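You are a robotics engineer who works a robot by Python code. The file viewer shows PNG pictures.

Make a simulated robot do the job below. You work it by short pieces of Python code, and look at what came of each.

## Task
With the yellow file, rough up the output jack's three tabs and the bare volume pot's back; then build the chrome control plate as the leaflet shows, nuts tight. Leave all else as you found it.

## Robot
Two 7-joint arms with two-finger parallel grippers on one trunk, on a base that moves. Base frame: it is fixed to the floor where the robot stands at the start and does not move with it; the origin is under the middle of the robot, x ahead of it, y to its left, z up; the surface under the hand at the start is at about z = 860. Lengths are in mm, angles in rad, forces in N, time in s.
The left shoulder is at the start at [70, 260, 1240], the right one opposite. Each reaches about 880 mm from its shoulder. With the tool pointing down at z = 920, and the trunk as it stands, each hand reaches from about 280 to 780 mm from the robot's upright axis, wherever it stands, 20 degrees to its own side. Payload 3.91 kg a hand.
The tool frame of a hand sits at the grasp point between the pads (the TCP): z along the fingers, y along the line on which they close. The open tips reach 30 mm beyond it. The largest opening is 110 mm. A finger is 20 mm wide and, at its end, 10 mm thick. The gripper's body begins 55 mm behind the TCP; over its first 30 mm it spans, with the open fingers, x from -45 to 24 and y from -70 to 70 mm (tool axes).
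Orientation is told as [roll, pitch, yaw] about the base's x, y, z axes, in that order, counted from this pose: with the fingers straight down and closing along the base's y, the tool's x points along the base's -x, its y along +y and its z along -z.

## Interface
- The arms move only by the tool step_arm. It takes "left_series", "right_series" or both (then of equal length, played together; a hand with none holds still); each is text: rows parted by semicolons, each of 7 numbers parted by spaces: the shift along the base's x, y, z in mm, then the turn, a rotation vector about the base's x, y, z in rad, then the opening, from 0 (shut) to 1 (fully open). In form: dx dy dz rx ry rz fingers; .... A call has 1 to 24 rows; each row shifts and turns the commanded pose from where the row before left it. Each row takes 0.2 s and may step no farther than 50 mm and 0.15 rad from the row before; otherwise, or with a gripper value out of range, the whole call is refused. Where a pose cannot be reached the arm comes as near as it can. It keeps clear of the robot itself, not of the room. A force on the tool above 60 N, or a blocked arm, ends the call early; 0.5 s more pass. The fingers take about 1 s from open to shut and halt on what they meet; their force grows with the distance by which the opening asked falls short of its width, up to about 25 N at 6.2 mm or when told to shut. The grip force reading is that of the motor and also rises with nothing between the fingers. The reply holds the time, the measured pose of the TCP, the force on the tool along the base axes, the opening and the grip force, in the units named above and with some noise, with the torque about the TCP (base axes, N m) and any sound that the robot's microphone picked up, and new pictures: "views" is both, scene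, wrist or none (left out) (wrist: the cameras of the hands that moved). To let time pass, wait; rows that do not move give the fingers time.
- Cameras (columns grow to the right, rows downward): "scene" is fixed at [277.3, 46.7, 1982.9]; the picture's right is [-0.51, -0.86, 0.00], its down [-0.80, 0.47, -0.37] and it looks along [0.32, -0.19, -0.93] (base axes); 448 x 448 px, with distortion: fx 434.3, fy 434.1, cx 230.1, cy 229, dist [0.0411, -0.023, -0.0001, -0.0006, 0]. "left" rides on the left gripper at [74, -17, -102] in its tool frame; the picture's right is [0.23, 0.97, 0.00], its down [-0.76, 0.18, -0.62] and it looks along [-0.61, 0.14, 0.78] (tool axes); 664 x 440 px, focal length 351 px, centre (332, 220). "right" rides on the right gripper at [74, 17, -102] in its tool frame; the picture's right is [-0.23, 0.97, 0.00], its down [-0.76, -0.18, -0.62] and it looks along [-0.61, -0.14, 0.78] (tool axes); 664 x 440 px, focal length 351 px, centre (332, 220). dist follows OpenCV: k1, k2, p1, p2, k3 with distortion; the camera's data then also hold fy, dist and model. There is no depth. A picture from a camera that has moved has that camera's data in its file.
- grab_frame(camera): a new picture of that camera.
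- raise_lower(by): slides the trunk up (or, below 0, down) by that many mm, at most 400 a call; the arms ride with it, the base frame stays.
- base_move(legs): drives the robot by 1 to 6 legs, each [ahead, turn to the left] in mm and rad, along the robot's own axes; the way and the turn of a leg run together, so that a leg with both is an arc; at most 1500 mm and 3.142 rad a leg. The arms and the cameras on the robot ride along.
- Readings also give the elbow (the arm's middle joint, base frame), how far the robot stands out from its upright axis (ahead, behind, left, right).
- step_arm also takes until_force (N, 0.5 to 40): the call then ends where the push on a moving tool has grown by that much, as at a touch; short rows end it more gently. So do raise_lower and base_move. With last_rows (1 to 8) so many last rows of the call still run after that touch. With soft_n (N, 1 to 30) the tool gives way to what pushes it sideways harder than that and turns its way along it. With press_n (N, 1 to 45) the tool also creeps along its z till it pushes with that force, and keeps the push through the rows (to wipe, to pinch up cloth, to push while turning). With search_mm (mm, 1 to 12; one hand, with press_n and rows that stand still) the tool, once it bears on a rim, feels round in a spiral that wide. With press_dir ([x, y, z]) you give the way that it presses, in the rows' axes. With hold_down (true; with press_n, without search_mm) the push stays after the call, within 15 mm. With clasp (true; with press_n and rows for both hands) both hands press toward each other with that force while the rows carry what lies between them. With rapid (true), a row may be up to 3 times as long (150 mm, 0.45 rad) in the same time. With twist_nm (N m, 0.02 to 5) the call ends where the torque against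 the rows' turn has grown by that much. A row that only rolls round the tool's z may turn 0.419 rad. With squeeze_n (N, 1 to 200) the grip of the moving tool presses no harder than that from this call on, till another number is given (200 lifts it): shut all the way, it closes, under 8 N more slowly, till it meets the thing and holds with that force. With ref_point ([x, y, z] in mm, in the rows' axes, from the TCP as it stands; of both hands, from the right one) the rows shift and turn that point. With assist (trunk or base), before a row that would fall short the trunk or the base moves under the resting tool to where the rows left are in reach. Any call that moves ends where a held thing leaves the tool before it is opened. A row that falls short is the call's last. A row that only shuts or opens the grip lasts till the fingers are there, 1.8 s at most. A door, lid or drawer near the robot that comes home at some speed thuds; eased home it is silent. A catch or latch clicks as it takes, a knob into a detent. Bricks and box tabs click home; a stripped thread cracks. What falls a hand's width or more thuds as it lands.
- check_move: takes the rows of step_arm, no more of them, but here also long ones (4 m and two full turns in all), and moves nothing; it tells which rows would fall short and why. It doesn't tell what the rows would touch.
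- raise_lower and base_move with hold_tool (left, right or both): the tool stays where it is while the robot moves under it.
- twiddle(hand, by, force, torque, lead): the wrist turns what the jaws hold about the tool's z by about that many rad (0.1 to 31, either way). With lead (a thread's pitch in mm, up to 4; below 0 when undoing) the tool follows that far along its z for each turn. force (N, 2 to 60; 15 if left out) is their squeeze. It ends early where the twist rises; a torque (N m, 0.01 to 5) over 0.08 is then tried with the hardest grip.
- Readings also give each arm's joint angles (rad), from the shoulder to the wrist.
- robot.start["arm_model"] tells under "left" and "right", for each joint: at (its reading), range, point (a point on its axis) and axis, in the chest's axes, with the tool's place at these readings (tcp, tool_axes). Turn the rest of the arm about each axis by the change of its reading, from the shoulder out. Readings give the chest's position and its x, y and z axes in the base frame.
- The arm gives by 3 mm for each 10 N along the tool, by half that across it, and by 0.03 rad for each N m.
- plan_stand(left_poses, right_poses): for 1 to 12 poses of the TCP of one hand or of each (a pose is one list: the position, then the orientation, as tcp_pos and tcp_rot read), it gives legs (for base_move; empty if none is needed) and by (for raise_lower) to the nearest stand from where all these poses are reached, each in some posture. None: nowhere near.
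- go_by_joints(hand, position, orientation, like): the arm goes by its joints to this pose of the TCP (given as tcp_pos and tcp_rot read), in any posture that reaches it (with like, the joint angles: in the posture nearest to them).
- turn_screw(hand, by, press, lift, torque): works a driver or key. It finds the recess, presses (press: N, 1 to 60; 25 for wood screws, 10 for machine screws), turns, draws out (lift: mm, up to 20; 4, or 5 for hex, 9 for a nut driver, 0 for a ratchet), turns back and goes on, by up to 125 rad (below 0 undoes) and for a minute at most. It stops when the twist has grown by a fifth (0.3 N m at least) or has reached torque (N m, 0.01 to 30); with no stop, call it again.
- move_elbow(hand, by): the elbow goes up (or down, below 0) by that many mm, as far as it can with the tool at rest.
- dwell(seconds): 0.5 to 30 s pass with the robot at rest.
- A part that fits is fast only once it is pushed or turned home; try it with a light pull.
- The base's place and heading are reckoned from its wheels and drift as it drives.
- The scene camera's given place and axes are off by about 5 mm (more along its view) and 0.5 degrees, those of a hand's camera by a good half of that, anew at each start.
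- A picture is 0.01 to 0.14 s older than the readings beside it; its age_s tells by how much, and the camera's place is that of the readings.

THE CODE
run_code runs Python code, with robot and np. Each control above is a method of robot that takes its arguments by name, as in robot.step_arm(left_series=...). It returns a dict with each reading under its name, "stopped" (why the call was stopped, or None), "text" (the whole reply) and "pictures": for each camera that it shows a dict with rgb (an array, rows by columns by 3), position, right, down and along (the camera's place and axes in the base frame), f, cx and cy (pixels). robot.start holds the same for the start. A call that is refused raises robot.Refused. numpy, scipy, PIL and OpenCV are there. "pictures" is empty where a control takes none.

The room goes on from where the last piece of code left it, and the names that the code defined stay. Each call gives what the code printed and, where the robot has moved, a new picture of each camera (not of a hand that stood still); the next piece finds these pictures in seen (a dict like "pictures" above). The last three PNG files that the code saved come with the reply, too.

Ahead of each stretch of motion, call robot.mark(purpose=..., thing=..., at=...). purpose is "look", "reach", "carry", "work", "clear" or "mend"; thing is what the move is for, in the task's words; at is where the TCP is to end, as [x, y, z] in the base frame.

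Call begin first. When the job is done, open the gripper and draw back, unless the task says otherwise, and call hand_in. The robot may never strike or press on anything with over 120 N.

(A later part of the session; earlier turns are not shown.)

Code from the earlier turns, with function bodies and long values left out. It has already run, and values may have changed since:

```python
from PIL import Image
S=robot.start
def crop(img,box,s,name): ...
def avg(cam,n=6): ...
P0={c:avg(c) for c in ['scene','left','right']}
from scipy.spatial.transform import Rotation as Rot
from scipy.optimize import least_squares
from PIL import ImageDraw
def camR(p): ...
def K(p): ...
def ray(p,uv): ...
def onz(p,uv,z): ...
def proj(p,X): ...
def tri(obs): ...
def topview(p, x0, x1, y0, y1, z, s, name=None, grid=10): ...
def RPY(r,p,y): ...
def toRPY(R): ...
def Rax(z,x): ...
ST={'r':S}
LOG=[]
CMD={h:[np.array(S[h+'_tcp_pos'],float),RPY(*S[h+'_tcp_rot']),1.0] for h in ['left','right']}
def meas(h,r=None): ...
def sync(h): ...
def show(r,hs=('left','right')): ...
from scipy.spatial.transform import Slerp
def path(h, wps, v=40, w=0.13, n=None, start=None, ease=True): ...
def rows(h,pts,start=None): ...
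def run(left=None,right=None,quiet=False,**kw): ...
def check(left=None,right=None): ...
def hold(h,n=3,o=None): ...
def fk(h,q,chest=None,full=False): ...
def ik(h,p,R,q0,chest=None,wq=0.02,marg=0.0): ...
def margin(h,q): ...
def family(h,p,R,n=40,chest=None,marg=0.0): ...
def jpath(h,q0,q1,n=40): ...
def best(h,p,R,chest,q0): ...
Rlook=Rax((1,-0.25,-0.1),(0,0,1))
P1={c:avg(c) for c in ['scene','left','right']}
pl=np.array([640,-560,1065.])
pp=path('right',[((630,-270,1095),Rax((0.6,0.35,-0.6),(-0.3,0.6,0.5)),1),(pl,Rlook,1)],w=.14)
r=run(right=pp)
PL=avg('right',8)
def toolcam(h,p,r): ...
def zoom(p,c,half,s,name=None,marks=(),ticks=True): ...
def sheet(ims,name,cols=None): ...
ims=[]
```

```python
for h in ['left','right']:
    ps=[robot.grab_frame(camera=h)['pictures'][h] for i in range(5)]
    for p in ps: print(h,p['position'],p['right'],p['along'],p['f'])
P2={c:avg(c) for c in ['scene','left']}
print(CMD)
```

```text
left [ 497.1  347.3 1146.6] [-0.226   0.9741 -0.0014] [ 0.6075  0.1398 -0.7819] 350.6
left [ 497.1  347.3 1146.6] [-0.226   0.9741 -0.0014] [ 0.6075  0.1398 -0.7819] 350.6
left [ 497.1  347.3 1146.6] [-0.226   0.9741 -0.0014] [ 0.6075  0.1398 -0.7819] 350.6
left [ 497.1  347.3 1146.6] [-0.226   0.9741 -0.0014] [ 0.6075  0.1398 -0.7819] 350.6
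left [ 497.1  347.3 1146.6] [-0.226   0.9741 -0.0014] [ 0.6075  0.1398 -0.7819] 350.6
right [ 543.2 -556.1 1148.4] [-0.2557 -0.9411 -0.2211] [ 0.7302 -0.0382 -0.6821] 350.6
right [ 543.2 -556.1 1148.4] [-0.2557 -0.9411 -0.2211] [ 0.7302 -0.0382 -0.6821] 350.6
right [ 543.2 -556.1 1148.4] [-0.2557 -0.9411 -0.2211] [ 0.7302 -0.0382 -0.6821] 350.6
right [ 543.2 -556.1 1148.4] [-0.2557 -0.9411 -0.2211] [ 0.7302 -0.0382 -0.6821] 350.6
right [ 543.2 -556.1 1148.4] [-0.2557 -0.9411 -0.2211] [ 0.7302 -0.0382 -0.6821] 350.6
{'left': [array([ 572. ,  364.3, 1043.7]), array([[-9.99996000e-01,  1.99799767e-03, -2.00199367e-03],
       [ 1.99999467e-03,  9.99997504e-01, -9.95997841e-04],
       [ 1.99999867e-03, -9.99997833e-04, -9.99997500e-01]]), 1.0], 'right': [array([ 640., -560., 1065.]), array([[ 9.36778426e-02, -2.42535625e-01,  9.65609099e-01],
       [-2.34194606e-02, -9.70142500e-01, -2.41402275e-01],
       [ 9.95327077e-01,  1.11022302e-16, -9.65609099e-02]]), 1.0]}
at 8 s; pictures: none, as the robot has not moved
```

```python
for P in (P0,P1):
    for h in ['left','right']: print(h,P[h]['position'],P[h]['right'],P[h]['along'])
    print(np.linalg.norm(P['left']['position']-P['right']['position']))
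print(P2['left']['position'],P2['left']['right'])
print(LOG[-1]['pictures']['right']['position'],LOG[-1]['pictures']['right']['right'],PL['position'],PL['right'])
FE={'pb_nl':(286,613),'pb_nr':(-22,614),'pb_fl':(286,712),'pb_fr':(-22,713),'j_fl':(233,535),'j_fr':(25,535),'j_nl':(233,466),'j_nr':(25,467)}
ims=[];lab=[]
for nm,p in [('L0',P0['left']),('L1',P1['left']),('R0',P0['right']),('R1',P1['right'])]:
    for k,(y,x) in FE.items():
        uv=proj(p,(x,y,868))
        if 5<uv[0]<660 and 5<uv[1]<270:
            I=zoom(p,uv,14,9); ImageDraw.Draw(I).text((100,235),nm+' '+k,fill=(255,0,0)); ims.append(I)
sheet(ims,'a.png',5)
```

```text
left [ 416.2  349.5 1146.1] [-2.269e-01  9.739e-01 -2.000e-04] [ 0.6065  0.1411 -0.7825]
right [ 448.1  -51.1 1216.8] [ 2.276e-01  9.737e-01 -2.000e-04] [ 0.6077 -0.1421 -0.7814]
408.0397774727361
left [ 498.6  348.5 1147.1] [-2.271e-01  9.739e-01  1.000e-04] [ 0.6056  0.1413 -0.7831]
right [ 530.7  -51.5 1216.5] [ 0.2286  0.9736 -0.0016] [ 0.6045 -0.1432 -0.7836]
407.24288821291896
[ 497.1  347.3 1146.6] [-0.226   0.9741 -0.0014]
Traceback (most recent call last):
  File "code15", line 6, in <module>
    print(LOG[-1]['pictures']['right']['position'],LOG[-1]['pictures']['right']['right'],PL['position'],PL['right'])
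          ~~~~~~~~~~~~~~~~~~~^^^^^^^^^
KeyError: 'right'
at 8 s; pictures: none, as the robot has not moved
```

```python
from scipy.ndimage import map_coordinates, gaussian_filter
NOM={'left':(np.array([74,-17,-102.]),np.array([[0.2269,0.9739,0],[-0.7614,0.1774,-0.6235],[-0.6072,0.1415,0.7818]])),
     'right':(np.array([74,17,-102.]),np.array([[-0.2269,0.9739,0],[-0.7614,-0.1774,-0.6235],[-0.6072,-0.1415,0.7818]]))}
MT={'left':np.zeros(6),'right':np.zeros(6)}
def mk(h,rgb,t=np.zeros(3),R=np.eye(3),m=None):
    m=MT[h] if m is None else m
    c=NOM[h][0]+m[:3]; M=NOM[h][1]@Rot.from_rotvec(m[3:]).as_matrix().T
    M=M@R.T
    return dict(rgb=rgb,position=t+R@c,right=M[0],down=M[1],along=M[2],f=350.6,cx=332.,cy=220.)
def camtool(h,p):
    R=camR(p).T@NOM[h][1]; u,s,vt=np.linalg.svd(R);R=u@vt
    return p['position']-R@NOM[h][0],R
def edges(p,pts3,tan3,rng=4,sig=0.6,sign=0,img=None):
    g=gaussian_filter((p['rgb'] if img is None else img).astype(float),(sig,sig,0))
    uv=np.atleast_2d(proj(p,pts3)); tv=np.atleast_2d(proj(p,pts3+0.1*tan3))-uv; tv/=np.linalg.norm(tv,axis=1)[:,None]; nv=np.c_[-tv[:,1],tv[:,0]]
    ss=np.arange(-rng,rng+.01,.1); E=[];W=[]
    for u,n,t in zip(uv,nv,tv):
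        pr=0
        for k in (-.7,0,.7):
            q=u+k*t+ss[:,None]*n
            pr=pr+np.array([map_coordinates(g[...,c],[q[:,1],q[:,0]],order=1,mode='nearest') for c in range(g.shape[2])])/3
        d=np.gradient(gaussian_filter(pr,(0,4),mode='nearest'),axis=1)*10
        s=np.linalg.norm(d,axis=0) if sign==0 else sign*d.sum(0)/np.sqrt(3)
        i=np.argmax(s); E.append(u+ss[i]*n); W.append(s[i] if 2<i<len(ss)-3 else 0)
    return np.array(E),nv,np.array(W)
def seg(a,b,n):
    a=np.array(a,float);b=np.array(b,float); return a+np.linspace(0,1,n)[:,None]*(b-a),np.tile((b-a)/np.linalg.norm(b-a),(n,1))
COR={'left':[((10,-55,30),(203.3,118.3)),((-10,-55,30),(203.2,161.8)),((10,55,30),(462.3,174.8)),((-10,55,30),(445.3,208.8))],
     'right':[((10,-55,30),(202.3,171.2)),((-10,-55,30),(221.5,207.5)),((10,55,30),(462.8,116.7)),((-10,55,30),(462.8,161.0))]}
prior=np.array([2,2,2,.004,.004,.004])
ims=[]
for h in COR:
    f=lambda m:np.r_[np.concatenate([proj(mk(h,None,m=m),X)-u for X,u in COR[h]])/.6,m/prior]
    s=least_squares(f,np.zeros(6),x_scale=prior); MT[h]=s.x; print(h,s.x.round(4),(s.fun[:8]*.6).round(1))
    p=mk(h,(P0[h] if h=='left' else PL)['rgb'])
    for sy in (-1,1):
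        L=np.array([[10,55*sy,-30],[10,55*sy,30],[-10,55*sy,30],[-10,55*sy,-10]]); uv=proj(p,L)
        ims.append(zoom(p,uv.mean(0),(70,70),5,marks=[uv]))
sheet(ims,'a.png',2)
```

```text
left [ 2.2460e-01 -1.2501e+00  4.2810e-01  1.8000e-03 -5.0000e-04 -2.0000e-04] [ 0.1 -0.2  0.   0.5  1.  -1.1 -1.4  0.8]
right [-0.2792  0.5063  0.0625  0.001  -0.     -0.0026] [ 0.   0.2  0.   0.   0.  -0.1 -0.1 -0.1]
at 8 s; pictures: a.png
```

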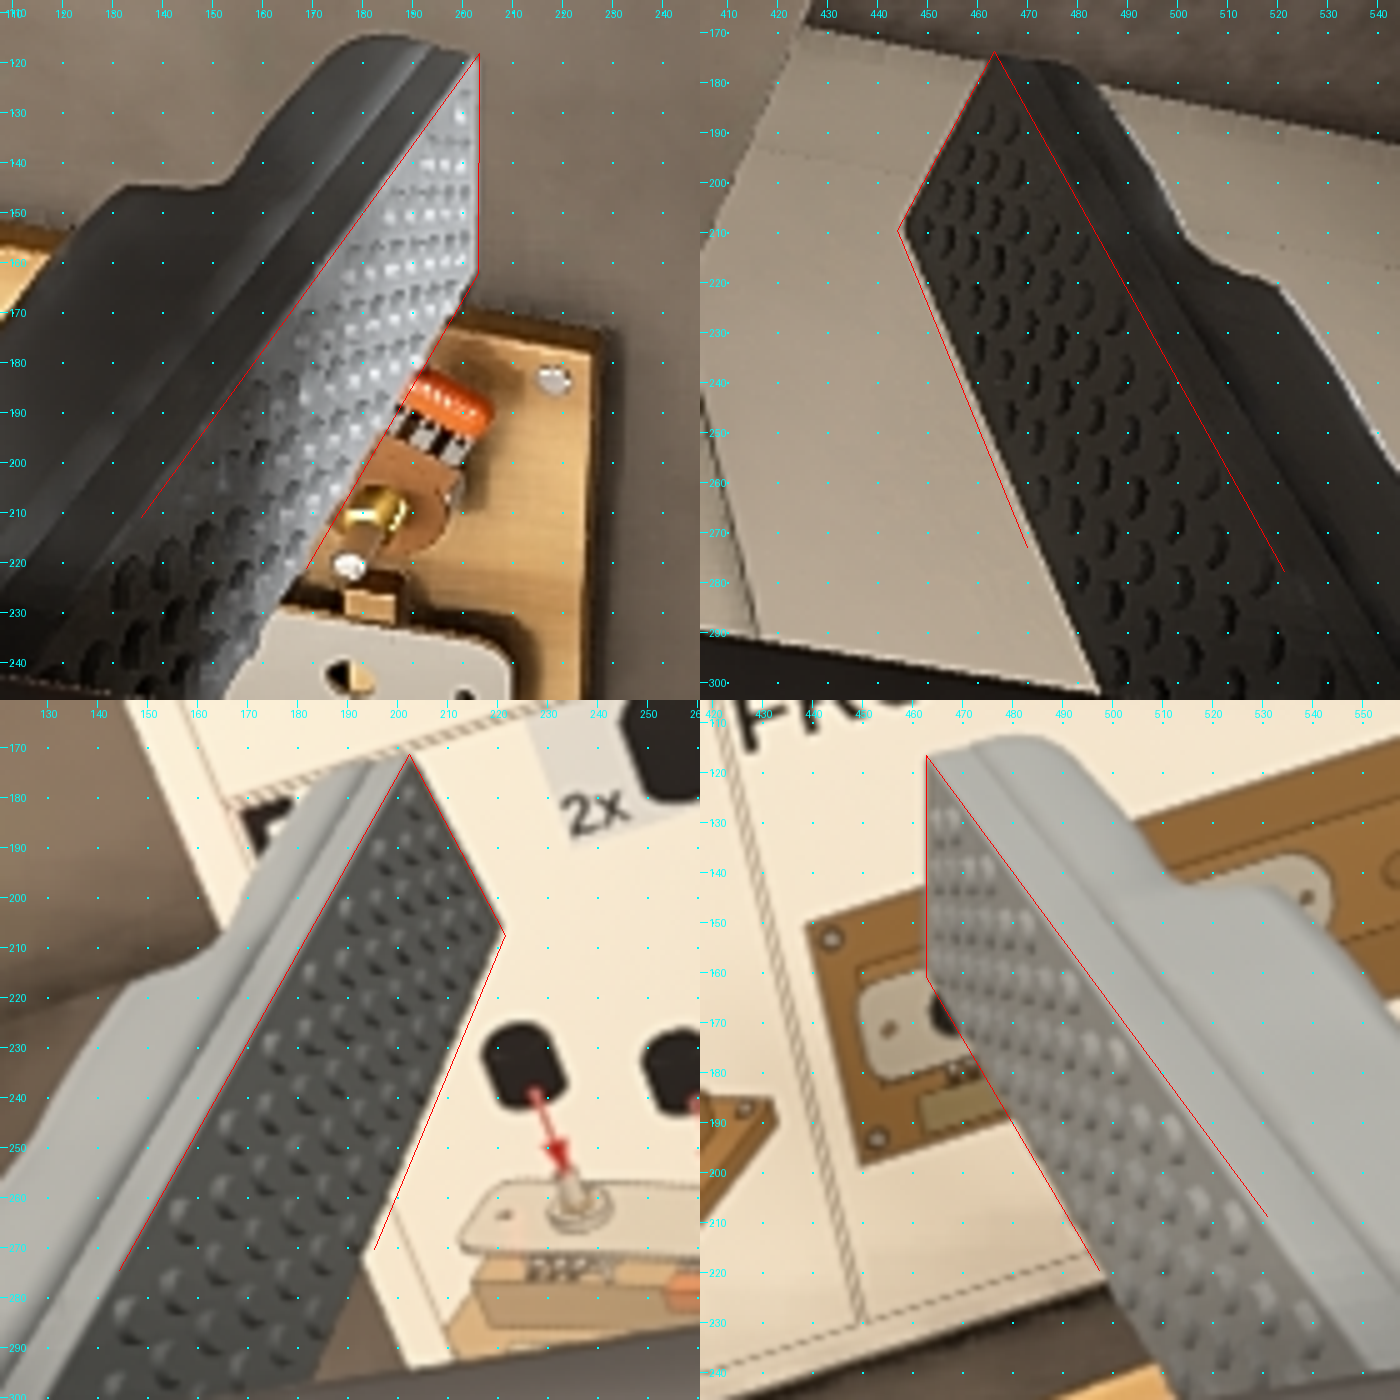

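```python
Rfile=RPY(0,0,.36-np.pi)
pg=np.array([478,-158,955.])
pp=path('right',[((560,-330,1040),None,None),(pg,Rfile,.33)],w=.14)
Rm=Slerp([0,1],Rot.from_matrix([CMD['right'][1],Rfile]))(.55).as_matrix()
pp=path('right',[((545,-320,1040),Rm,.6),(pg,Rfile,.33)],w=.14)
print(len(pp)); check(right=pp)
robot.mark(purpose='reach',thing='yellow file',at=pg.tolist())
r=run(right=pp); print(r['right_joint angles'])
def snap(h,n=5):
    p=avg(h,n); t,R=camtool(h,p); t2,R2=meas(h)
    p['tool']=(t,R); p['meas']=(t2,R2); p['cmd']=(CMD[h][0].copy(),CMD[h][1].copy()); p['h']=h; p['open']=ST['r'][h+'_opening']
    SN.append(p); print('snap',len(SN)-1,h,'cam-cmd',(t-CMD[h][0]).round(1),'meas-cmd',(t2-CMD[h][0]).round(1),'rot',Rot.from_matrix(R@CMD[h][1].T).as_rotvec().round(4),Rot.from_matrix(R2@CMD[h][1].T).as_rotvec().round(4))
    return p
SN=[]
p=snap('right')
def W(p): return mk(p['h'],p['rgb'],*p['tool'])
def Tl(p): return mk(p['h'],p['rgb'])
topview(W(p),420,590,-210,-90,865,7,'a.png',10)
```

```text
14
every row is in reach
right pos [478.5, -160.1, 957.3] rot [0.002, -0.002, -2.785] F [-0.2, -0.3, 1.1] T [0.0, -0.01, -0.03] open 36.1 gf 0.0
['clock: 11.3', "right joints allow a turn about the tool's z of: [2.967, -2.793]"] stopped None
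[1.927, 0.316, -2.164, 2.248, -0.993, -0.01, -0.105]
snap 0 right cam-cmd [-0.6 -3.2  1.8] meas-cmd [ 0.5 -2.1  2.3] rot [-0.0033  0.0022 -0.0019] [-0.0026  0.0012 -0.0034]
at 11 s; pictures: scene, right, a.png
```

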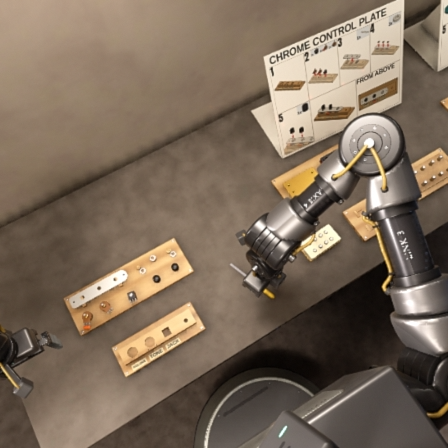

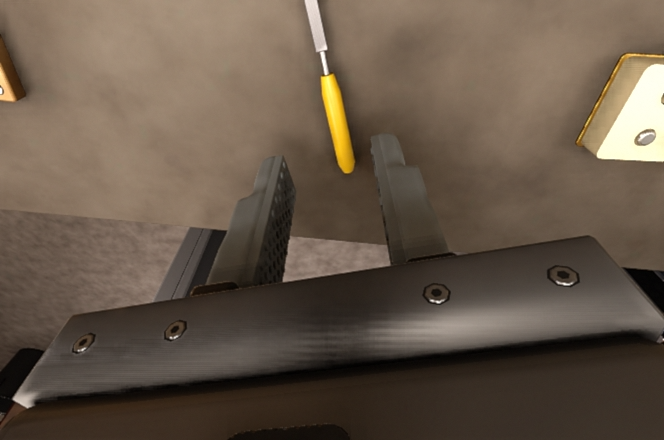

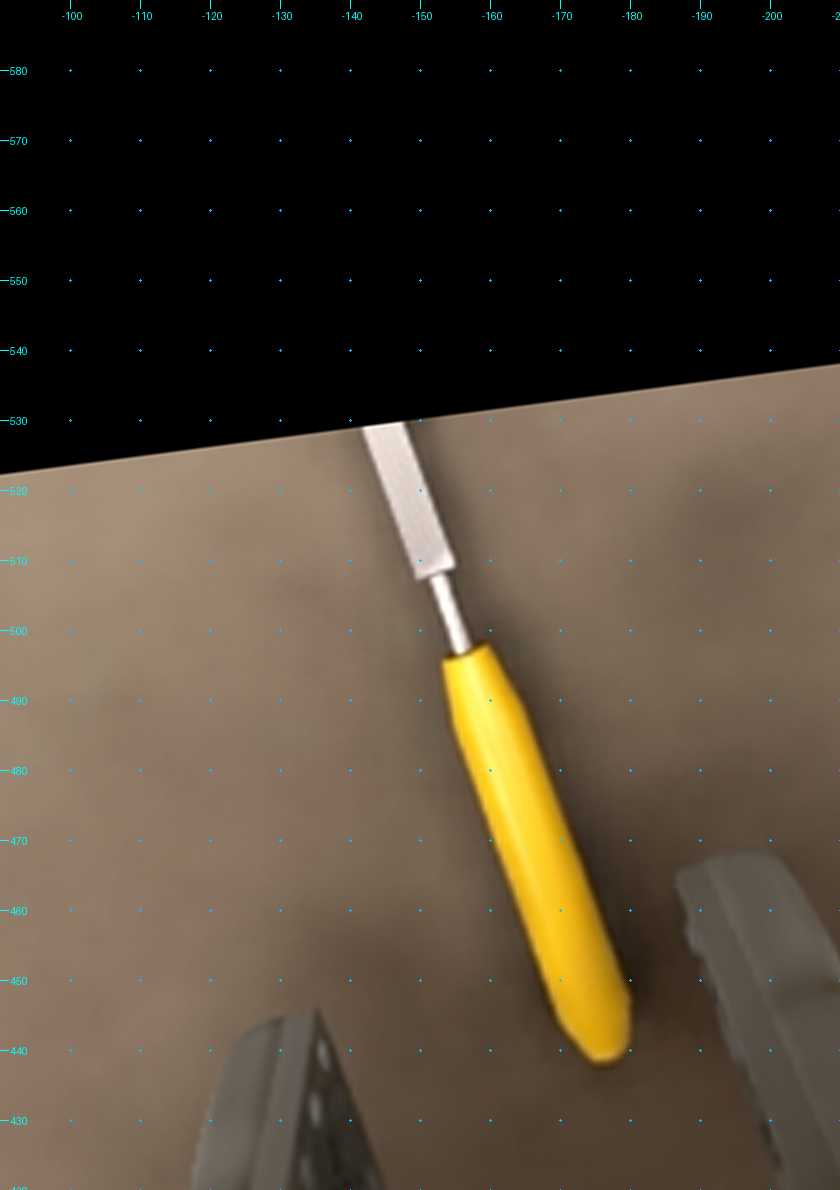

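```python
def handle_axis(p,zt,xr):
    T=Tl(p); rgb=p['rgb'].astype(float); yel=(rgb[...,0]-rgb[...,2])
    out=[]
    for x in xr:
        ys=np.arange(-16,16,.05); uv=proj(T,np.c_[np.full_like(ys,x),ys,np.full_like(ys,zt)])
        v=map_coordinates(yel,[uv[:,1],uv[:,0]],order=1); m=ys[v>100]
        if len(m): out.append((x,(m.min()+m.max())/2,m.max()-m.min()))
    return np.array(out)
A=handle_axis(p,92,np.arange(-44,24,3.)); print(A.round(2))
zoom(p,(330,90),(60,90),6,'a.png')
print(tri([(W(p),(328,74.5)),(mk('right',None,*camtool('right',P0['right'])),(160+469/6-.5,241/6-.5))]))
```

```text
[[-41.     1.1    4.3 ]
 [-38.     1.25   7.6 ]
 [-35.     1.3    9.7 ]
 [-32.     1.3   10.2 ]
 [-29.     1.3   10.2 ]
 [-26.     1.3   10.3 ]
 [-23.     1.38  10.35]
 [-20.     1.5   10.4 ]
 [-17.     1.58  10.45]
 [-14.     1.65  10.5 ]
 [-11.     1.63  10.45]
 [ -8.     1.63  10.55]
 [ -5.     1.68  10.55]
 [ -2.     1.73  10.55]
 [  1.     1.78  10.55]
 [  4.     1.83  10.55]
 [  7.     1.85  10.6 ]
 [ 10.     1.88  10.55]
 [ 13.     1.88   9.55]
 [ 16.     1.9    8.7 ]
 [ 19.     1.93   7.55]]
(array([ 497.3, -154.6,  860.7]), [array([-4.4, -3.9]), array([-3.4, -1. ])])
at 11 s; pictures: a.png
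```

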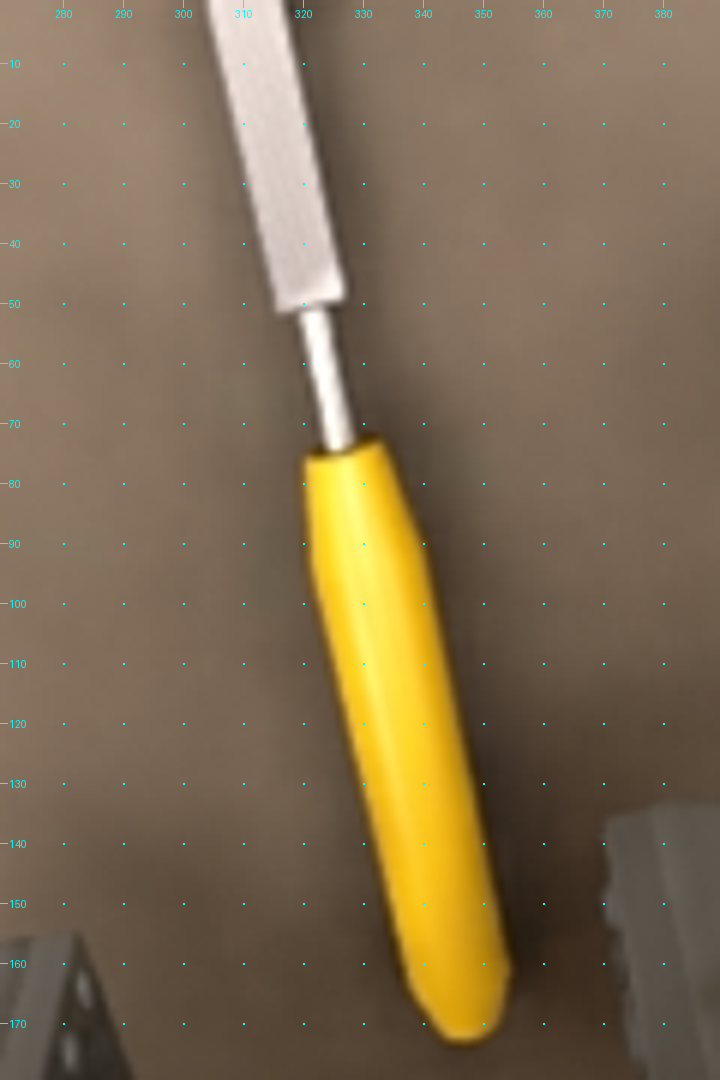

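```python
def toolmove(h,d,rz=0,base=None):
    p,R,_=base or CMD[h]; return p+R@np.array(d,float), R@Rot.from_rotvec([0,0,rz]).as_matrix()
pt,Rt=toolmove('right',(-1,1.75,0),0.014); pt[2]=896
robot.mark(purpose='reach',thing='yellow file',at=[*pt[:2].round(1),891])
r=run(right=path('right',[(pt,Rt,.25)],v=20))
pre=CMD['right'][0].copy()
def touch(h,d,n,F,back=None,**kw):
    # n short rows along d until force F; optional step back afterwards
    p,R,o=CMD[h]; d=np.array(d,float)
    pts=[(p+d*(i+1)/n,R,o) for i in range(n)]
    if back is not None:
        pts.append((pts[-1][0]+np.array(back,float),R,o)); kw['last_rows']=1
    return run(**{h:pts},until_force=F,**kw)
r=touch('right',(0,0,-12),12,2.5,back=(0,0,1.0))
print(r['text'])
p=snap('right')
print(handle_axis(p,26,np.arange(-20,24,4.)).round(2))
zoom(p,(330,130),(110,130),4,'a.png')
```

```text
right pos [477.0, -160.4, 896.0] rot [0.0, -0.007, -2.792] F [1.1, 0.0, -0.3] T [0.01, 0.02, 0.02] open 28.0 gf 0.1
['clock: 13.0', "right joints allow a turn about the tool's z of: [3.142, -2.793]"] stopped None
right pos [477.2, -160.8, 889.0] rot [0.0, -0.007, -2.792] F [0.2, 0.0, 0.4] T [0.0, -0.02, -0.01] open 28.0 gf 0.0
['clock: 15.7', "right joints allow a turn about the tool's z of: [3.142, -2.793]", 'a touch in row 10; it went on from row 13'] stopped None
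clock: 15.7
left_tcp_pos: [570.1, 363.7, 1044.5]
left_tcp_rot: [-0.001, 0.001, 0.0]
left_force: [-0.3, -0.3, 0.5]
left_ft_torque: [0.02, -0.03, -0.01]
left_opening: 110.0
left_gripper_force: 0.0
left_joint angles: [1.95, 0.871, -1.897, 1.899, -1.463, 0.218, 2.571]
left_elbow: [400.1, 533.0, 1325.9]
right_tcp_pos: [477.2, -160.8, 889.0]
right_tcp_rot: [0.0, -0.007, -2.792]
right_force: [0.2, 0.0, 0.4]
right_ft_torque: [0.0, -0.02, -0.01]
right_opening: 28.0
right_gripper_force: 0.0
right_joint angles: [1.766, 0.298, -2.222, 2.166, -0.972, -0.147, -0.164]
right_elbow: [515.5, -349.2, 1287.1]
right joints allow a turn about the tool's z of: [3.142, -2.793]
a touch in row 10; it went on from row 13
trunk travel left (down, up): [-748.0, 192.0]
robot x, y, heading: [79.3, 0.9, -0.004]
stands out: [543.0, 284.0, 608.0, 423.0]
chest position: [80.7, 0.6, 1238.9]
chest axes: [[1.0, -0.0008, -0.0001], [0.0008, 1.0, -0.0001], [0.0001, 0.0001, 1.0]]
snap 1 right cam-cmd [ 0.8 -2.   4.8] meas-cmd [-0.5 -0.8  4. ] rot [-0.0046  0.005   0.003 ] [-0.0024  0.0066  0.0036]
[[-20.     0.08   9.25]
 [-16.    -0.15   9.  ]
 [-12.    -0.9    6.9 ]
 [ -4.     0.23   2.15]
 [  0.    -0.07   7.15]
 [  4.    -0.05   8.8 ]
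 [  8.     0.1    9.3 ]
 [ 12.     0.18   9.65]
 [ 16.     0.33   8.65]
 [ 20.     0.28   7.35]]
at 16 s; pictures: scene, right, a.png
```

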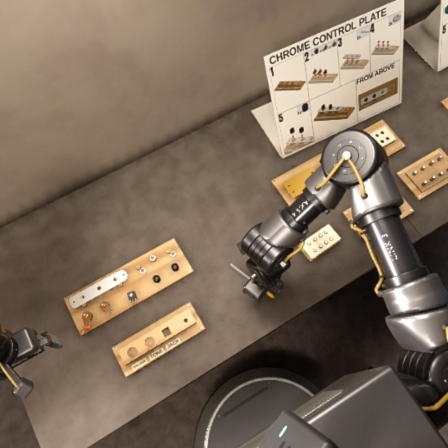

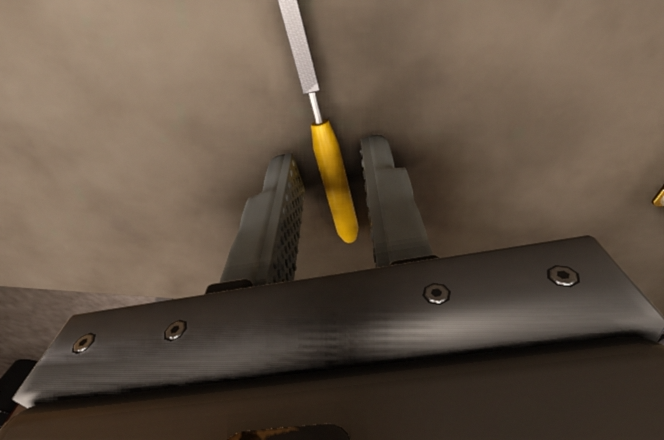

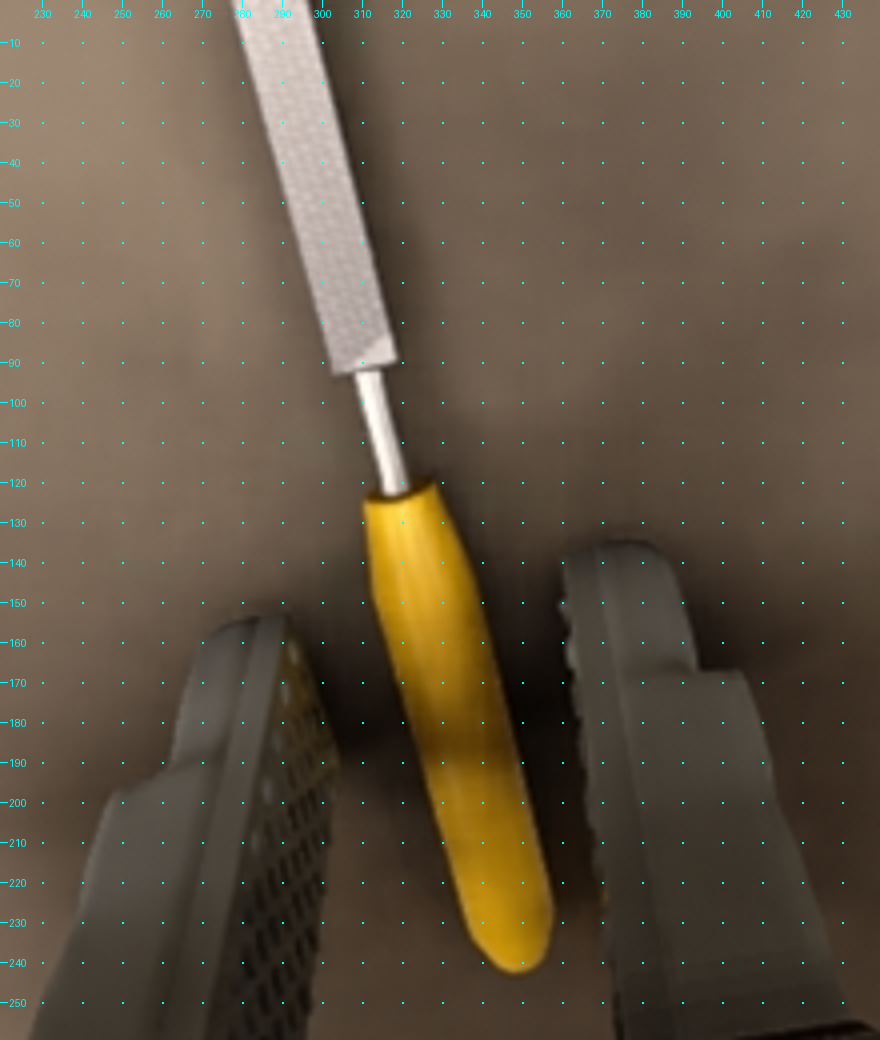

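```python
CMD['right'][0][2]=889.3
FILE_HOME=(CMD['right'][0].copy(),CMD['right'][1].copy())
def run(left=None,right=None,quiet=False,keep=False,**kw):
    D={k:v for k,v in (('left',left),('right',right)) if v is not None}
    N=max(len(v) for v in D.values())
    for k in D: D[k]=list(D[k])+[D[k][-1]]*(N-len(D[k]))
    nch=int(np.ceil(N/24)); sz=int(np.ceil(N/nch))
    for i in range(0,N,sz):
        a={k+'_series':rows(k,v[i:i+sz]) for k,v in D.items()}
        r=robot.step_arm(**a,**kw); ST['r']=r; LOG.append(r)
        early=bool(r['stopped']) or 'a touch' in r['text']
        for k,v in D.items():
            e=v[i:i+sz][-1]; CMD[k]=[e[0].copy(),e[1].copy(),e[2]]
            if early or any(x in kw for x in ('press_n','soft_n')):
                pm,Rm=meas(k)
                if keep is False: sync(k)
                else:
                    a_=np.array(keep,float); a_/=np.linalg.norm(a_); CMD[k][0]=e[0]+a_*((pm-e[0])@a_)
        if early: break
    if not quiet: show(r,D.keys())
    return r
robot.mark(purpose='reach',thing='yellow file',at=CMD['right'][0].round(1).tolist())
r=run(right=hold('right',2,0.0))
robot.mark(purpose='carry',thing='yellow file',at=[477,-160,960])
r=run(right=path('right',[(CMD['right'][0]+[0,0,70],None,None)],v=22))
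p=snap('right')
zoom(p,(330,130),(110,130),4,'a.png')
```

```text
right pos [478.0, -159.9, 891.0] rot [0.0, -0.007, -2.792] F [0.1, 0.7, 1.7] T [0.0, -0.03, -0.01] open 8.9 gf 25.0
['clock: 16.7', "right joints allow a turn about the tool's z of: [3.142, -2.793]"] stopped None
right pos [477.4, -161.7, 960.9] rot [0.0, -0.004, -2.792] F [-0.4, -0.2, -0.1] T [-0.01, -0.03, 0.0] open 8.9 gf 24.9
['clock: 18.1', "right joints allow a turn about the tool's z of: [2.967, -2.793]"] stopped None
snap 2 right cam-cmd [-0.7 -2.3 -1. ] meas-cmd [-0.3 -1.7  1.6] rot [-0.0016  0.0057  0.002 ] [-0.0014  0.0038  0.0036]
at 18 s; pictures: scene, right, a.png
```

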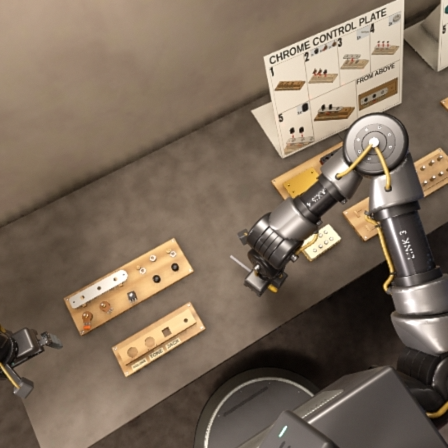

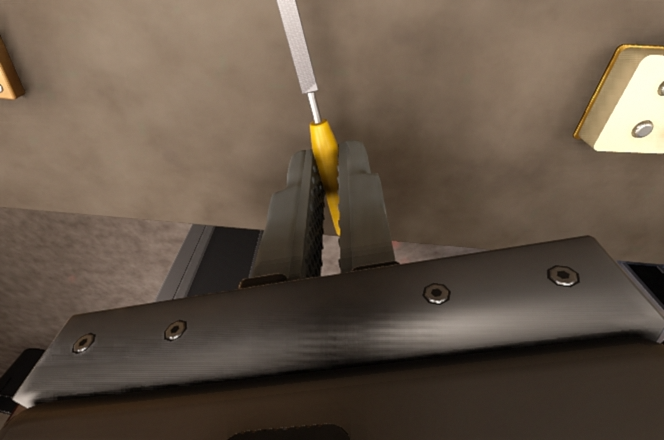

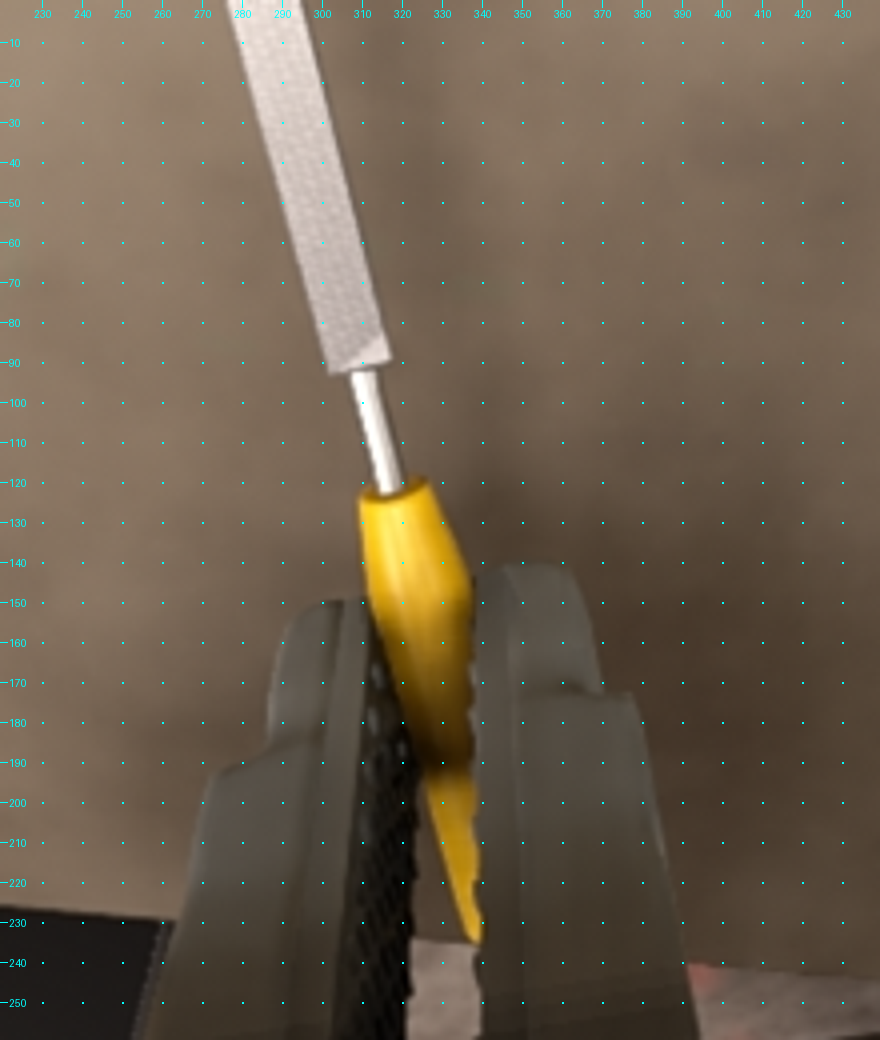

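```python
CMD['left'][0]=np.array([570.8,363.8,1044.2]); CMD['left'][1]=RPY(-0.001,0.001,-0.001)
pj=np.array([629,137,965.]); Rj=RPY(0,0,-0.16)
pp=path('left',[((612,200,1010),RPY(0,0,-.12),.55),(pj,Rj,.36)],v=35)
check(left=pp)
robot.mark(purpose='reach',thing='output jack',at=pj.tolist())
r=run(left=pp); print(r['left_joint angles'])
p=snap('left')
zoom(p,(340,110),(50,50),12,'a.png')
```

```text
every row is in reach
left pos [628.7, 137.7, 963.9] rot [0.004, 0.0, -0.156] F [0.1, 0.2, -1.3] T [0.03, -0.01, 0.0] open 39.8 gf 0.0
['clock: 20.3', "left joints allow a turn about the tool's z of: [5.934, -0.349]"] stopped None
[1.827, 0.25, -2.061, 1.614, -1.14, 0.229, 2.772]
snap 3 left cam-cmd [ 0.6 -0.2 -0.9] meas-cmd [-0.3  0.7 -1.1] rot [ 0.0045 -0.0006  0.0057] [ 0.004  -0.0006  0.004 ]
at 20 s; pictures: scene, left, a.png
```

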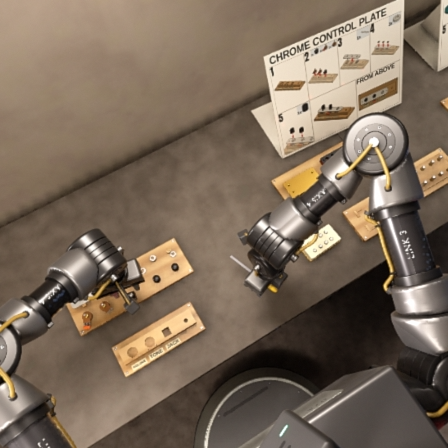

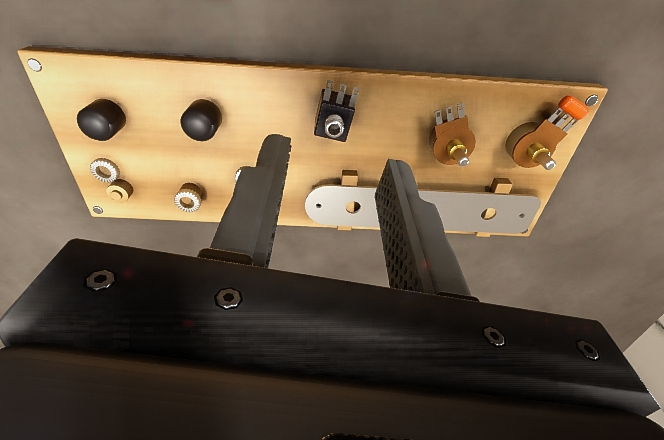

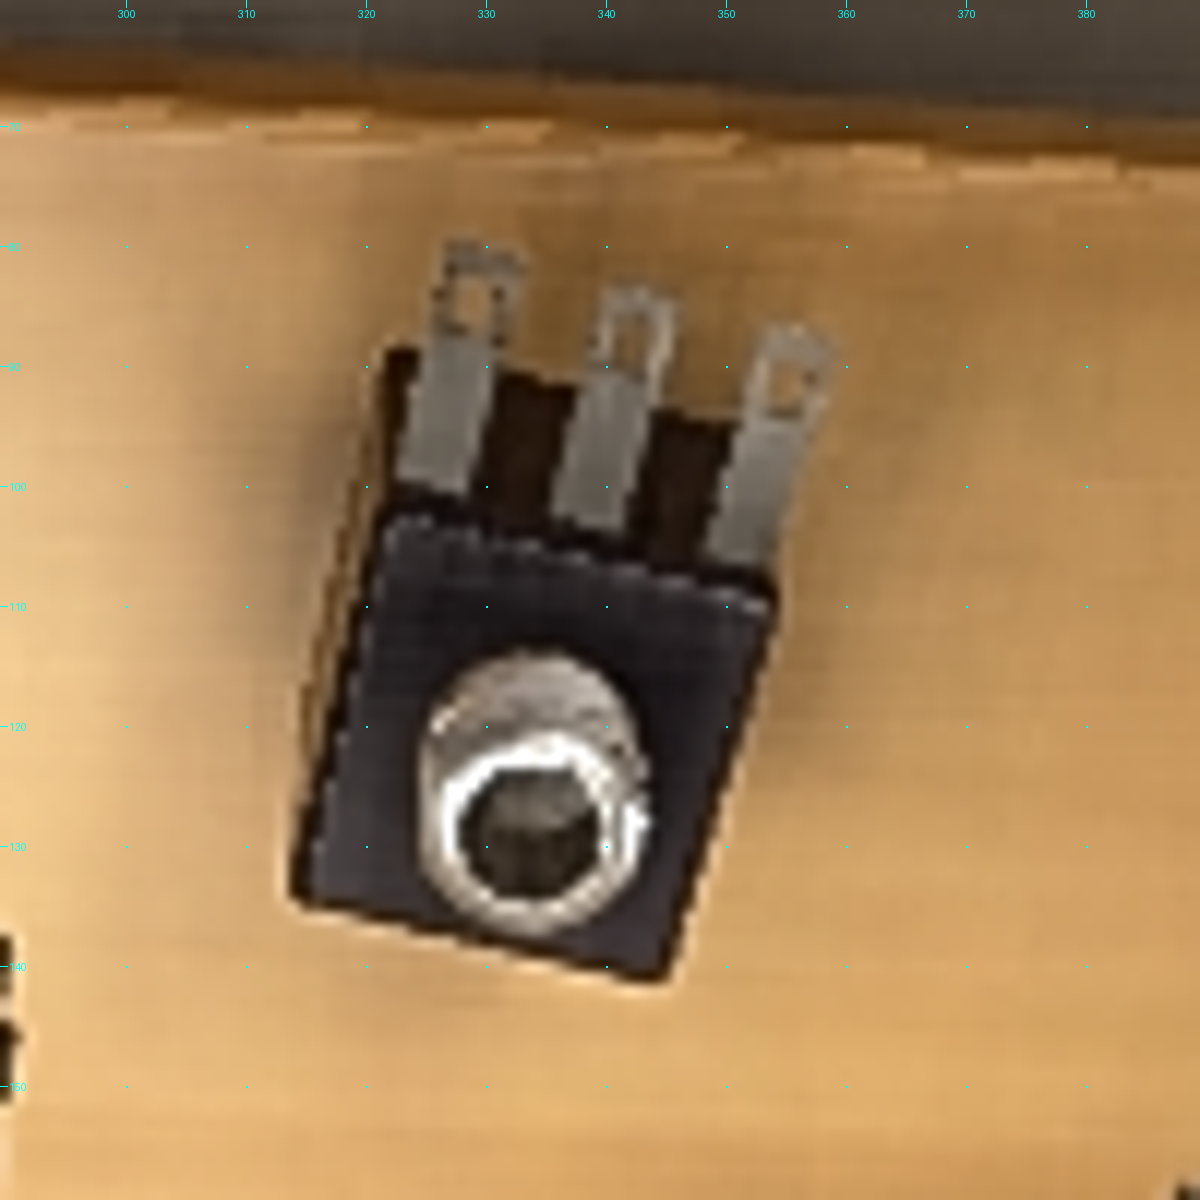

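```python
def wrap(h,p):
    p=dict(p); p['h']=h; p['tool']=camtool(h,p); return p
V={'L0':wrap('left',P0['left']),'R0':wrap('right',P0['right']),'L1':wrap('left',P1['left']),'R1':wrap('right',P1['right']),'L3':SN[3]}
F0={'s_nl':(613,286,867),'s_nr':(614,-22,867),'s_fl':(711,286,867),'s_fr':(712,-22,867),'jb':(628,139,897),'vs':(637,210,900),'ts':(637,260,900),'h1':(688,274,875),'h2':(688,133,875),'j_fl':(535,233,867),'j_fr':(535,25,867)}
ims=[]
for k,X in F0.items():
    for nm,p in V.items():
        uv=proj(W(p),X)
        if 3<uv[0]<662 and 3<uv[1]<262:
            I=zoom(p,uv,13,8); ImageDraw.Draw(I).text((100,195),nm+' '+k,fill=(255,0,0)); ims.append(I)
sheet(ims[:21],'a.png',7);sheet(ims[21:],'b.png',7)
```

```text
at 20 s; pictures: a.png, b.png
```

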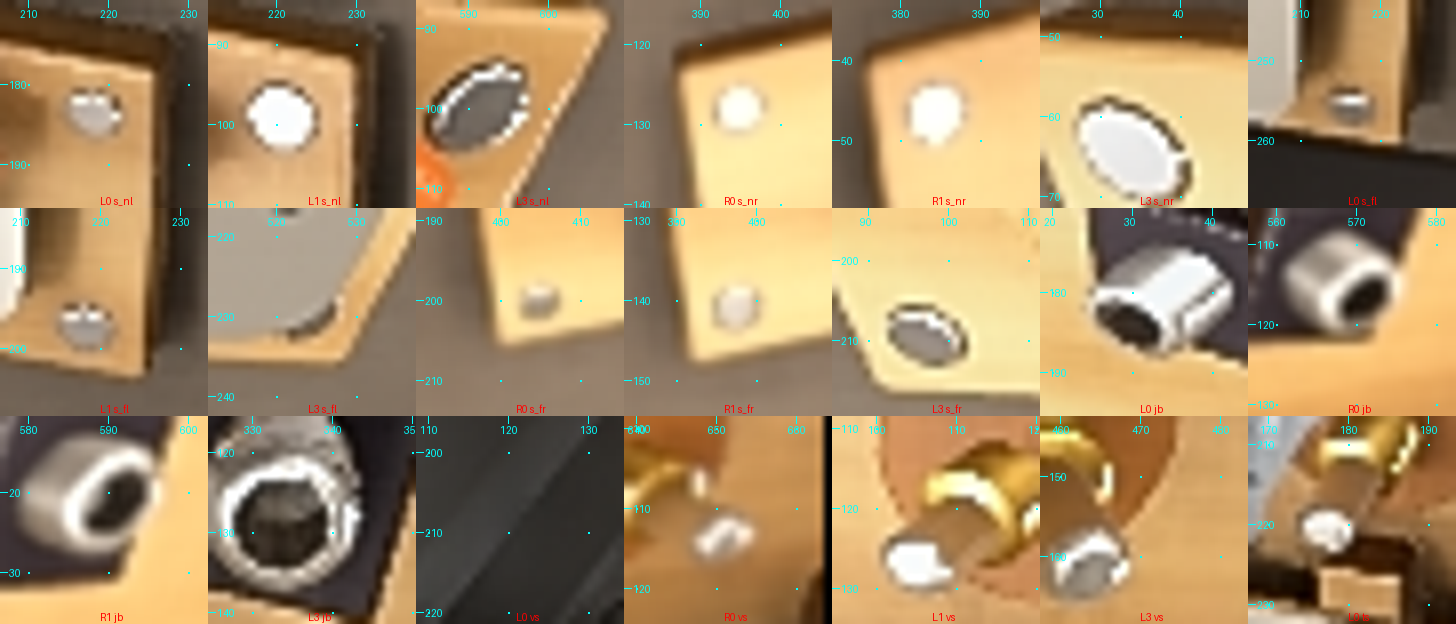

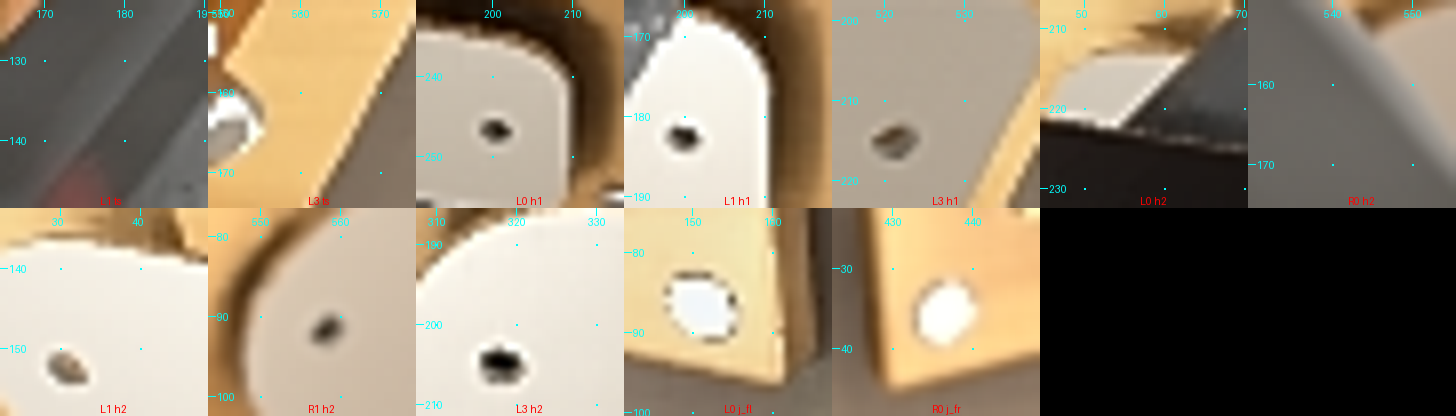

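```python
tiles=[]
for k,X in F0.items():
    for nm,p in V.items():
        uv=proj(W(p),X)
        if 3<uv[0]<662 and 3<uv[1]<262: tiles.append((k,nm,int(round(uv[0]-13)),int(round(uv[1]-13))))
pick={0:(93,112),1:(281,117),2:(479,109),3:(740,108),4:(935,114),5:(1133,152),6:(1351,105),7:(87,327),9:(540,302),10:(737,308),11:(927,335),12:(1130,324),13:(1363,298),14:(115,501),15:(281,523),17:(724,538),18:(917,565),19:(1090,568),20:(1326,531),
22:(228,128),23:(496,130),24:(684,138),25:(895,142),28:(68,368),29:(327,330),30:(501,365),31:(701,306),32:(944,312)}
OBS=[]
for i,(a,b) in pick.items():
    k,nm,x0,y0=tiles[i]; OBS.append((k,nm,np.array([x0+(a%208)/8-.5,y0+(b%208)/8-.5])))
print([(k,n,u.round(1).tolist()) for k,n,u in OBS])
def BA(OBS,F0,V,cons=None,verbose=True):
    ks=sorted({o[0] for o in OBS}); vs=sorted({o[1] for o in OBS})
    def un(x):
        m={'left':x[:6],'right':x[6:12]}; b=x[12:15]; i=15
        vp={v:x[i+6*j:i+6*j+6] for j,v in enumerate(vs)}; i+=6*len(vs)
        X={k:x[i+3*j:i+3*j+3] for j,k in enumerate(ks)}; return m,b,vp,X
    def cam(v,m,b,vp):
        t,R=V[v]['tool']; t=t+vp[v][:3]; R=Rot.from_rotvec(vp[v][3:]).as_matrix()@R
        if v in('L0','R0'):
            Z=Rot.from_rotvec([0,0,b[2]]).as_matrix(); t=Z@t+[b[0],b[1],0]; R=Z@R
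        return mk(V[v]['h'],V[v]['rgb'],t,R,m[V[v]['h']]),t,R
    def f(x):
        m,b,vp,X=un(x); C={v:cam(v,m,b,vp)[0] for v in vs}
        r=[(proj(C[v],X[k])-u)/.4 for k,v,u in OBS]
        for h in COR: r+= [(proj(mk(h,None,m=m[h]),Xc)-u)/.7 for Xc,u in COR[h]]+[m[h]/prior]
        r+=[b/[3,3,.006]]+[vp[v]/[.8,.8,.8,.002,.002,.002] for v in vs]+[(X[k]-F0[k])/30 for k in ks]
        if cons: r+=[np.array(cons(X))]
        return np.concatenate(r)
    x0=np.r_[MT['left'],MT['right'],np.zeros(3+6*len(vs)),np.concatenate([F0[k] for k in ks])]
    s=least_squares(f,x0,x_scale='jac',loss='soft_l1',f_scale=2); m,b,vp,X=un(s.x)
    sd=np.sqrt(np.diag(np.linalg.inv(s.jac.T@s.jac))); _,_,_,XS=un(sd)
    if verbose:
        print({h:m[h].round(4).tolist() for h in m},sd[:6].round(4),b.round(4))
        for v in vs: print(v,vp[v].round(4))
        for k in ks: print(k,X[k].round(1),XS[k].round(1))
        e=s.fun[:2*len(OBS)].reshape(-1,2)*.4; print('rms',np.sqrt((e**2).mean()),[(OBS[i][0],OBS[i][1],e[i].round(1)) for i in range(len(OBS)) if np.abs(e[i]).max()>.9])
    return m,X,{v:cam(v,m,b,vp) for v in vs}
def cons(X):
    z=[X[k][2] for k in X if k.startswith('s_')]
    return [(a-z[0])/.1 for a in z[1:]]+[(X['vs'][2]-X['ts'][2])/.1,(X['h1'][2]-X['h2'][2])/.1,(X['j_fl'][2]-z[0])/2,(X['j_fr'][2]-X['j_fl'][2])/.1]
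m,X,C=BA(OBS,F0,V,cons)
```

```text
[('s_nl', 'L0', [218.1, 183.5]), ('s_nl', 'L1', [220.6, 99.1]), ('s_nl', 'L3', [591.4, 100.1]), ('s_nr', 'R0', [395.0, 128.0]), ('s_nr', 'R1', [384.4, 46.8]), ('s_nr', 'L3', [34.1, 64.5]), ('s_fl', 'L0', [216.4, 255.6]), ('s_fl', 'L1', [218.4, 197.4]), ('s_fr', 'R0', [405.0, 200.2]), ('s_fr', 'R1', [397.6, 141.0]), ('s_fr', 'L3', [97.4, 209.4]), ('jb', 'L0', [29.8, 184.0]), ('jb', 'R0', [570.9, 116.8]), ('jb', 'R1', [590.9, 21.1]), ('jb', 'L3', [333.6, 128.9]), ('vs', 'R0', [651.0, 113.8]), ('vs', 'L1', [105.1, 127.1]), ('vs', 'L3', [463.8, 161.5]), ('ts', 'L0', [177.2, 220.9]), ('ts', 'L3', [551.0, 164.5]), ('h1', 'L0', [200.5, 246.8]), ('h1', 'L1', [200.0, 182.8]), ('h1', 'L3', [521.4, 215.2]), ('h2', 'L1', [31.0, 152.5]), ('h2', 'R1', [558.4, 91.8]), ('h2', 'L3', [318.1, 205.1]), ('j_fl', 'L0', [151.1, 86.8]), ('j_fr', 'R0', [436.5, 35.5])]
{'left': [-0.033, -1.5272, 0.1519, -0.001, 0.002, 0.0007], 'right': [0.155, 0.9842, 0.4903, 0.0033, -0.0041, -0.0007]} [0.4673 0.3841 0.4921 0.002  0.003  0.002 ] [ 0.4849 -1.11    0.    ]
L0 [-1.838e-01 -2.470e-02  3.583e-01  1.000e-04 -9.000e-04 -4.000e-04]
L1 [-2.361e-01 -8.810e-02 -8.656e-01  8.000e-04  1.200e-03 -5.000e-04]
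L3 [-2.773e-01  3.598e-01  3.055e-01  3.000e-04  4.000e-04 -0.000e+00]
R0 [ 2.190e-01 -5.300e-02  1.891e-01 -1.000e-04 -5.000e-04  2.000e-04]
R1 [ 4.864e-01 -1.704e-01 -8.670e-02 -4.000e-04 -7.000e-04 -8.000e-04]
h1 [689.3 270.2 878.3] [0.9 0.7 1.1]
h2 [690.4 131.8 878.3] [0.9 0.6 1.1]
j_fl [534.2 230.1 868.2] [1.2 1.1 2.2]
j_fr [536.5  23.5 868.2] [1.  0.9 2.2]
jb [627.6 137.1 898.1] [0.8 0.6 1. ]
s_fl [709.4 284.4 868.2] [1.2 0.8 1.1]
s_fr [712.  -22.1 868.3] [1.1 0.8 1.1]
s_nl [613.  283.5 868.3] [0.8 0.7 1.1]
s_nr [616.1 -23.  868.2] [0.8 0.8 1.1]
ts [639.  256.  899.7] [0.8 0.7 1. ]
vs [640.4 208.1 899.7] [0.8 0.6 1. ]
rms 0.10795483047693048 []
at 20 s; pictures: none, as the robot has not moved
```

```python
MT.update({h:m[h].copy() for h in m}); X0=X
c3=C['L3'][0]
for z in (888,889,890,891,892):
    q=np.array([onz(c3,u,z) for u in [(320.8,101.5),(354.6,109),(345,141.7),(313.3,135)]]); print(z,q.mean(0).round(2),np.linalg.norm(q-np.roll(q,1,0),axis=1).round(1),np.arctan2(*(q[3]-q[0]+q[2]-q[1])[[1,0]]).round(3))
def Rz(a): return Rot.from_rotvec([0,0,a]).as_matrix()
def circ(c,r,n=40):
    a=np.linspace(0,2*np.pi,n+1); return np.array(c,float)+r*np.c_[np.cos(a),np.sin(a),0*a]
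def rect(x0,x1,y0,y1,z): return np.array([[x0,y0,z],[x1,y0,z],[x1,y1,z],[x0,y1,z],[x0,y0,z]],float)
def jackmodel(hb=22.5,ht=20.0,w=8.25,L=9.5):
    M=[rect(-w,w,-w,w,0),rect(-w,w,-w,w,hb),circ((0,0,hb),4.7),circ((0,0,31),4.7)]
    for y in (-6.2,0,6.2): M.append(rect(-w-L,-w,y-1.5,y+1.5,ht))
    return M
def draw(c,model,t,R,half,s,name=None):
    L=[proj(c,m_@R.T+t) for m_ in model]; return zoom(c,np.vstack(L).mean(0),half,s,name,marks=L)
tj=np.array([*X['jb'][:2],867.1])
sheet([draw(C[v][0],jackmodel(),tj,Rz(-.16),hf,s) for v,hf,s in (('L3',40,8),('L0',32,10),('R0',32,10),('R1',32,10))],'a.png',2)
```

```text
888 [628.41 137.12 888.  ] [18.9 17.9 19.  17.8] -0.166
889 [627.99 137.08 889.  ] [18.8 17.8 18.8 17.7] -0.166
890 [627.57 137.04 890.  ] [18.7 17.7 18.7 17.6] -0.166
891 [627.15 137.   891.  ] [18.6 17.6 18.6 17.5] -0.166
892 [626.73 136.95 892.  ] [18.5 17.5 18.5 17.4] -0.166
at 20 s; pictures: a.png
```

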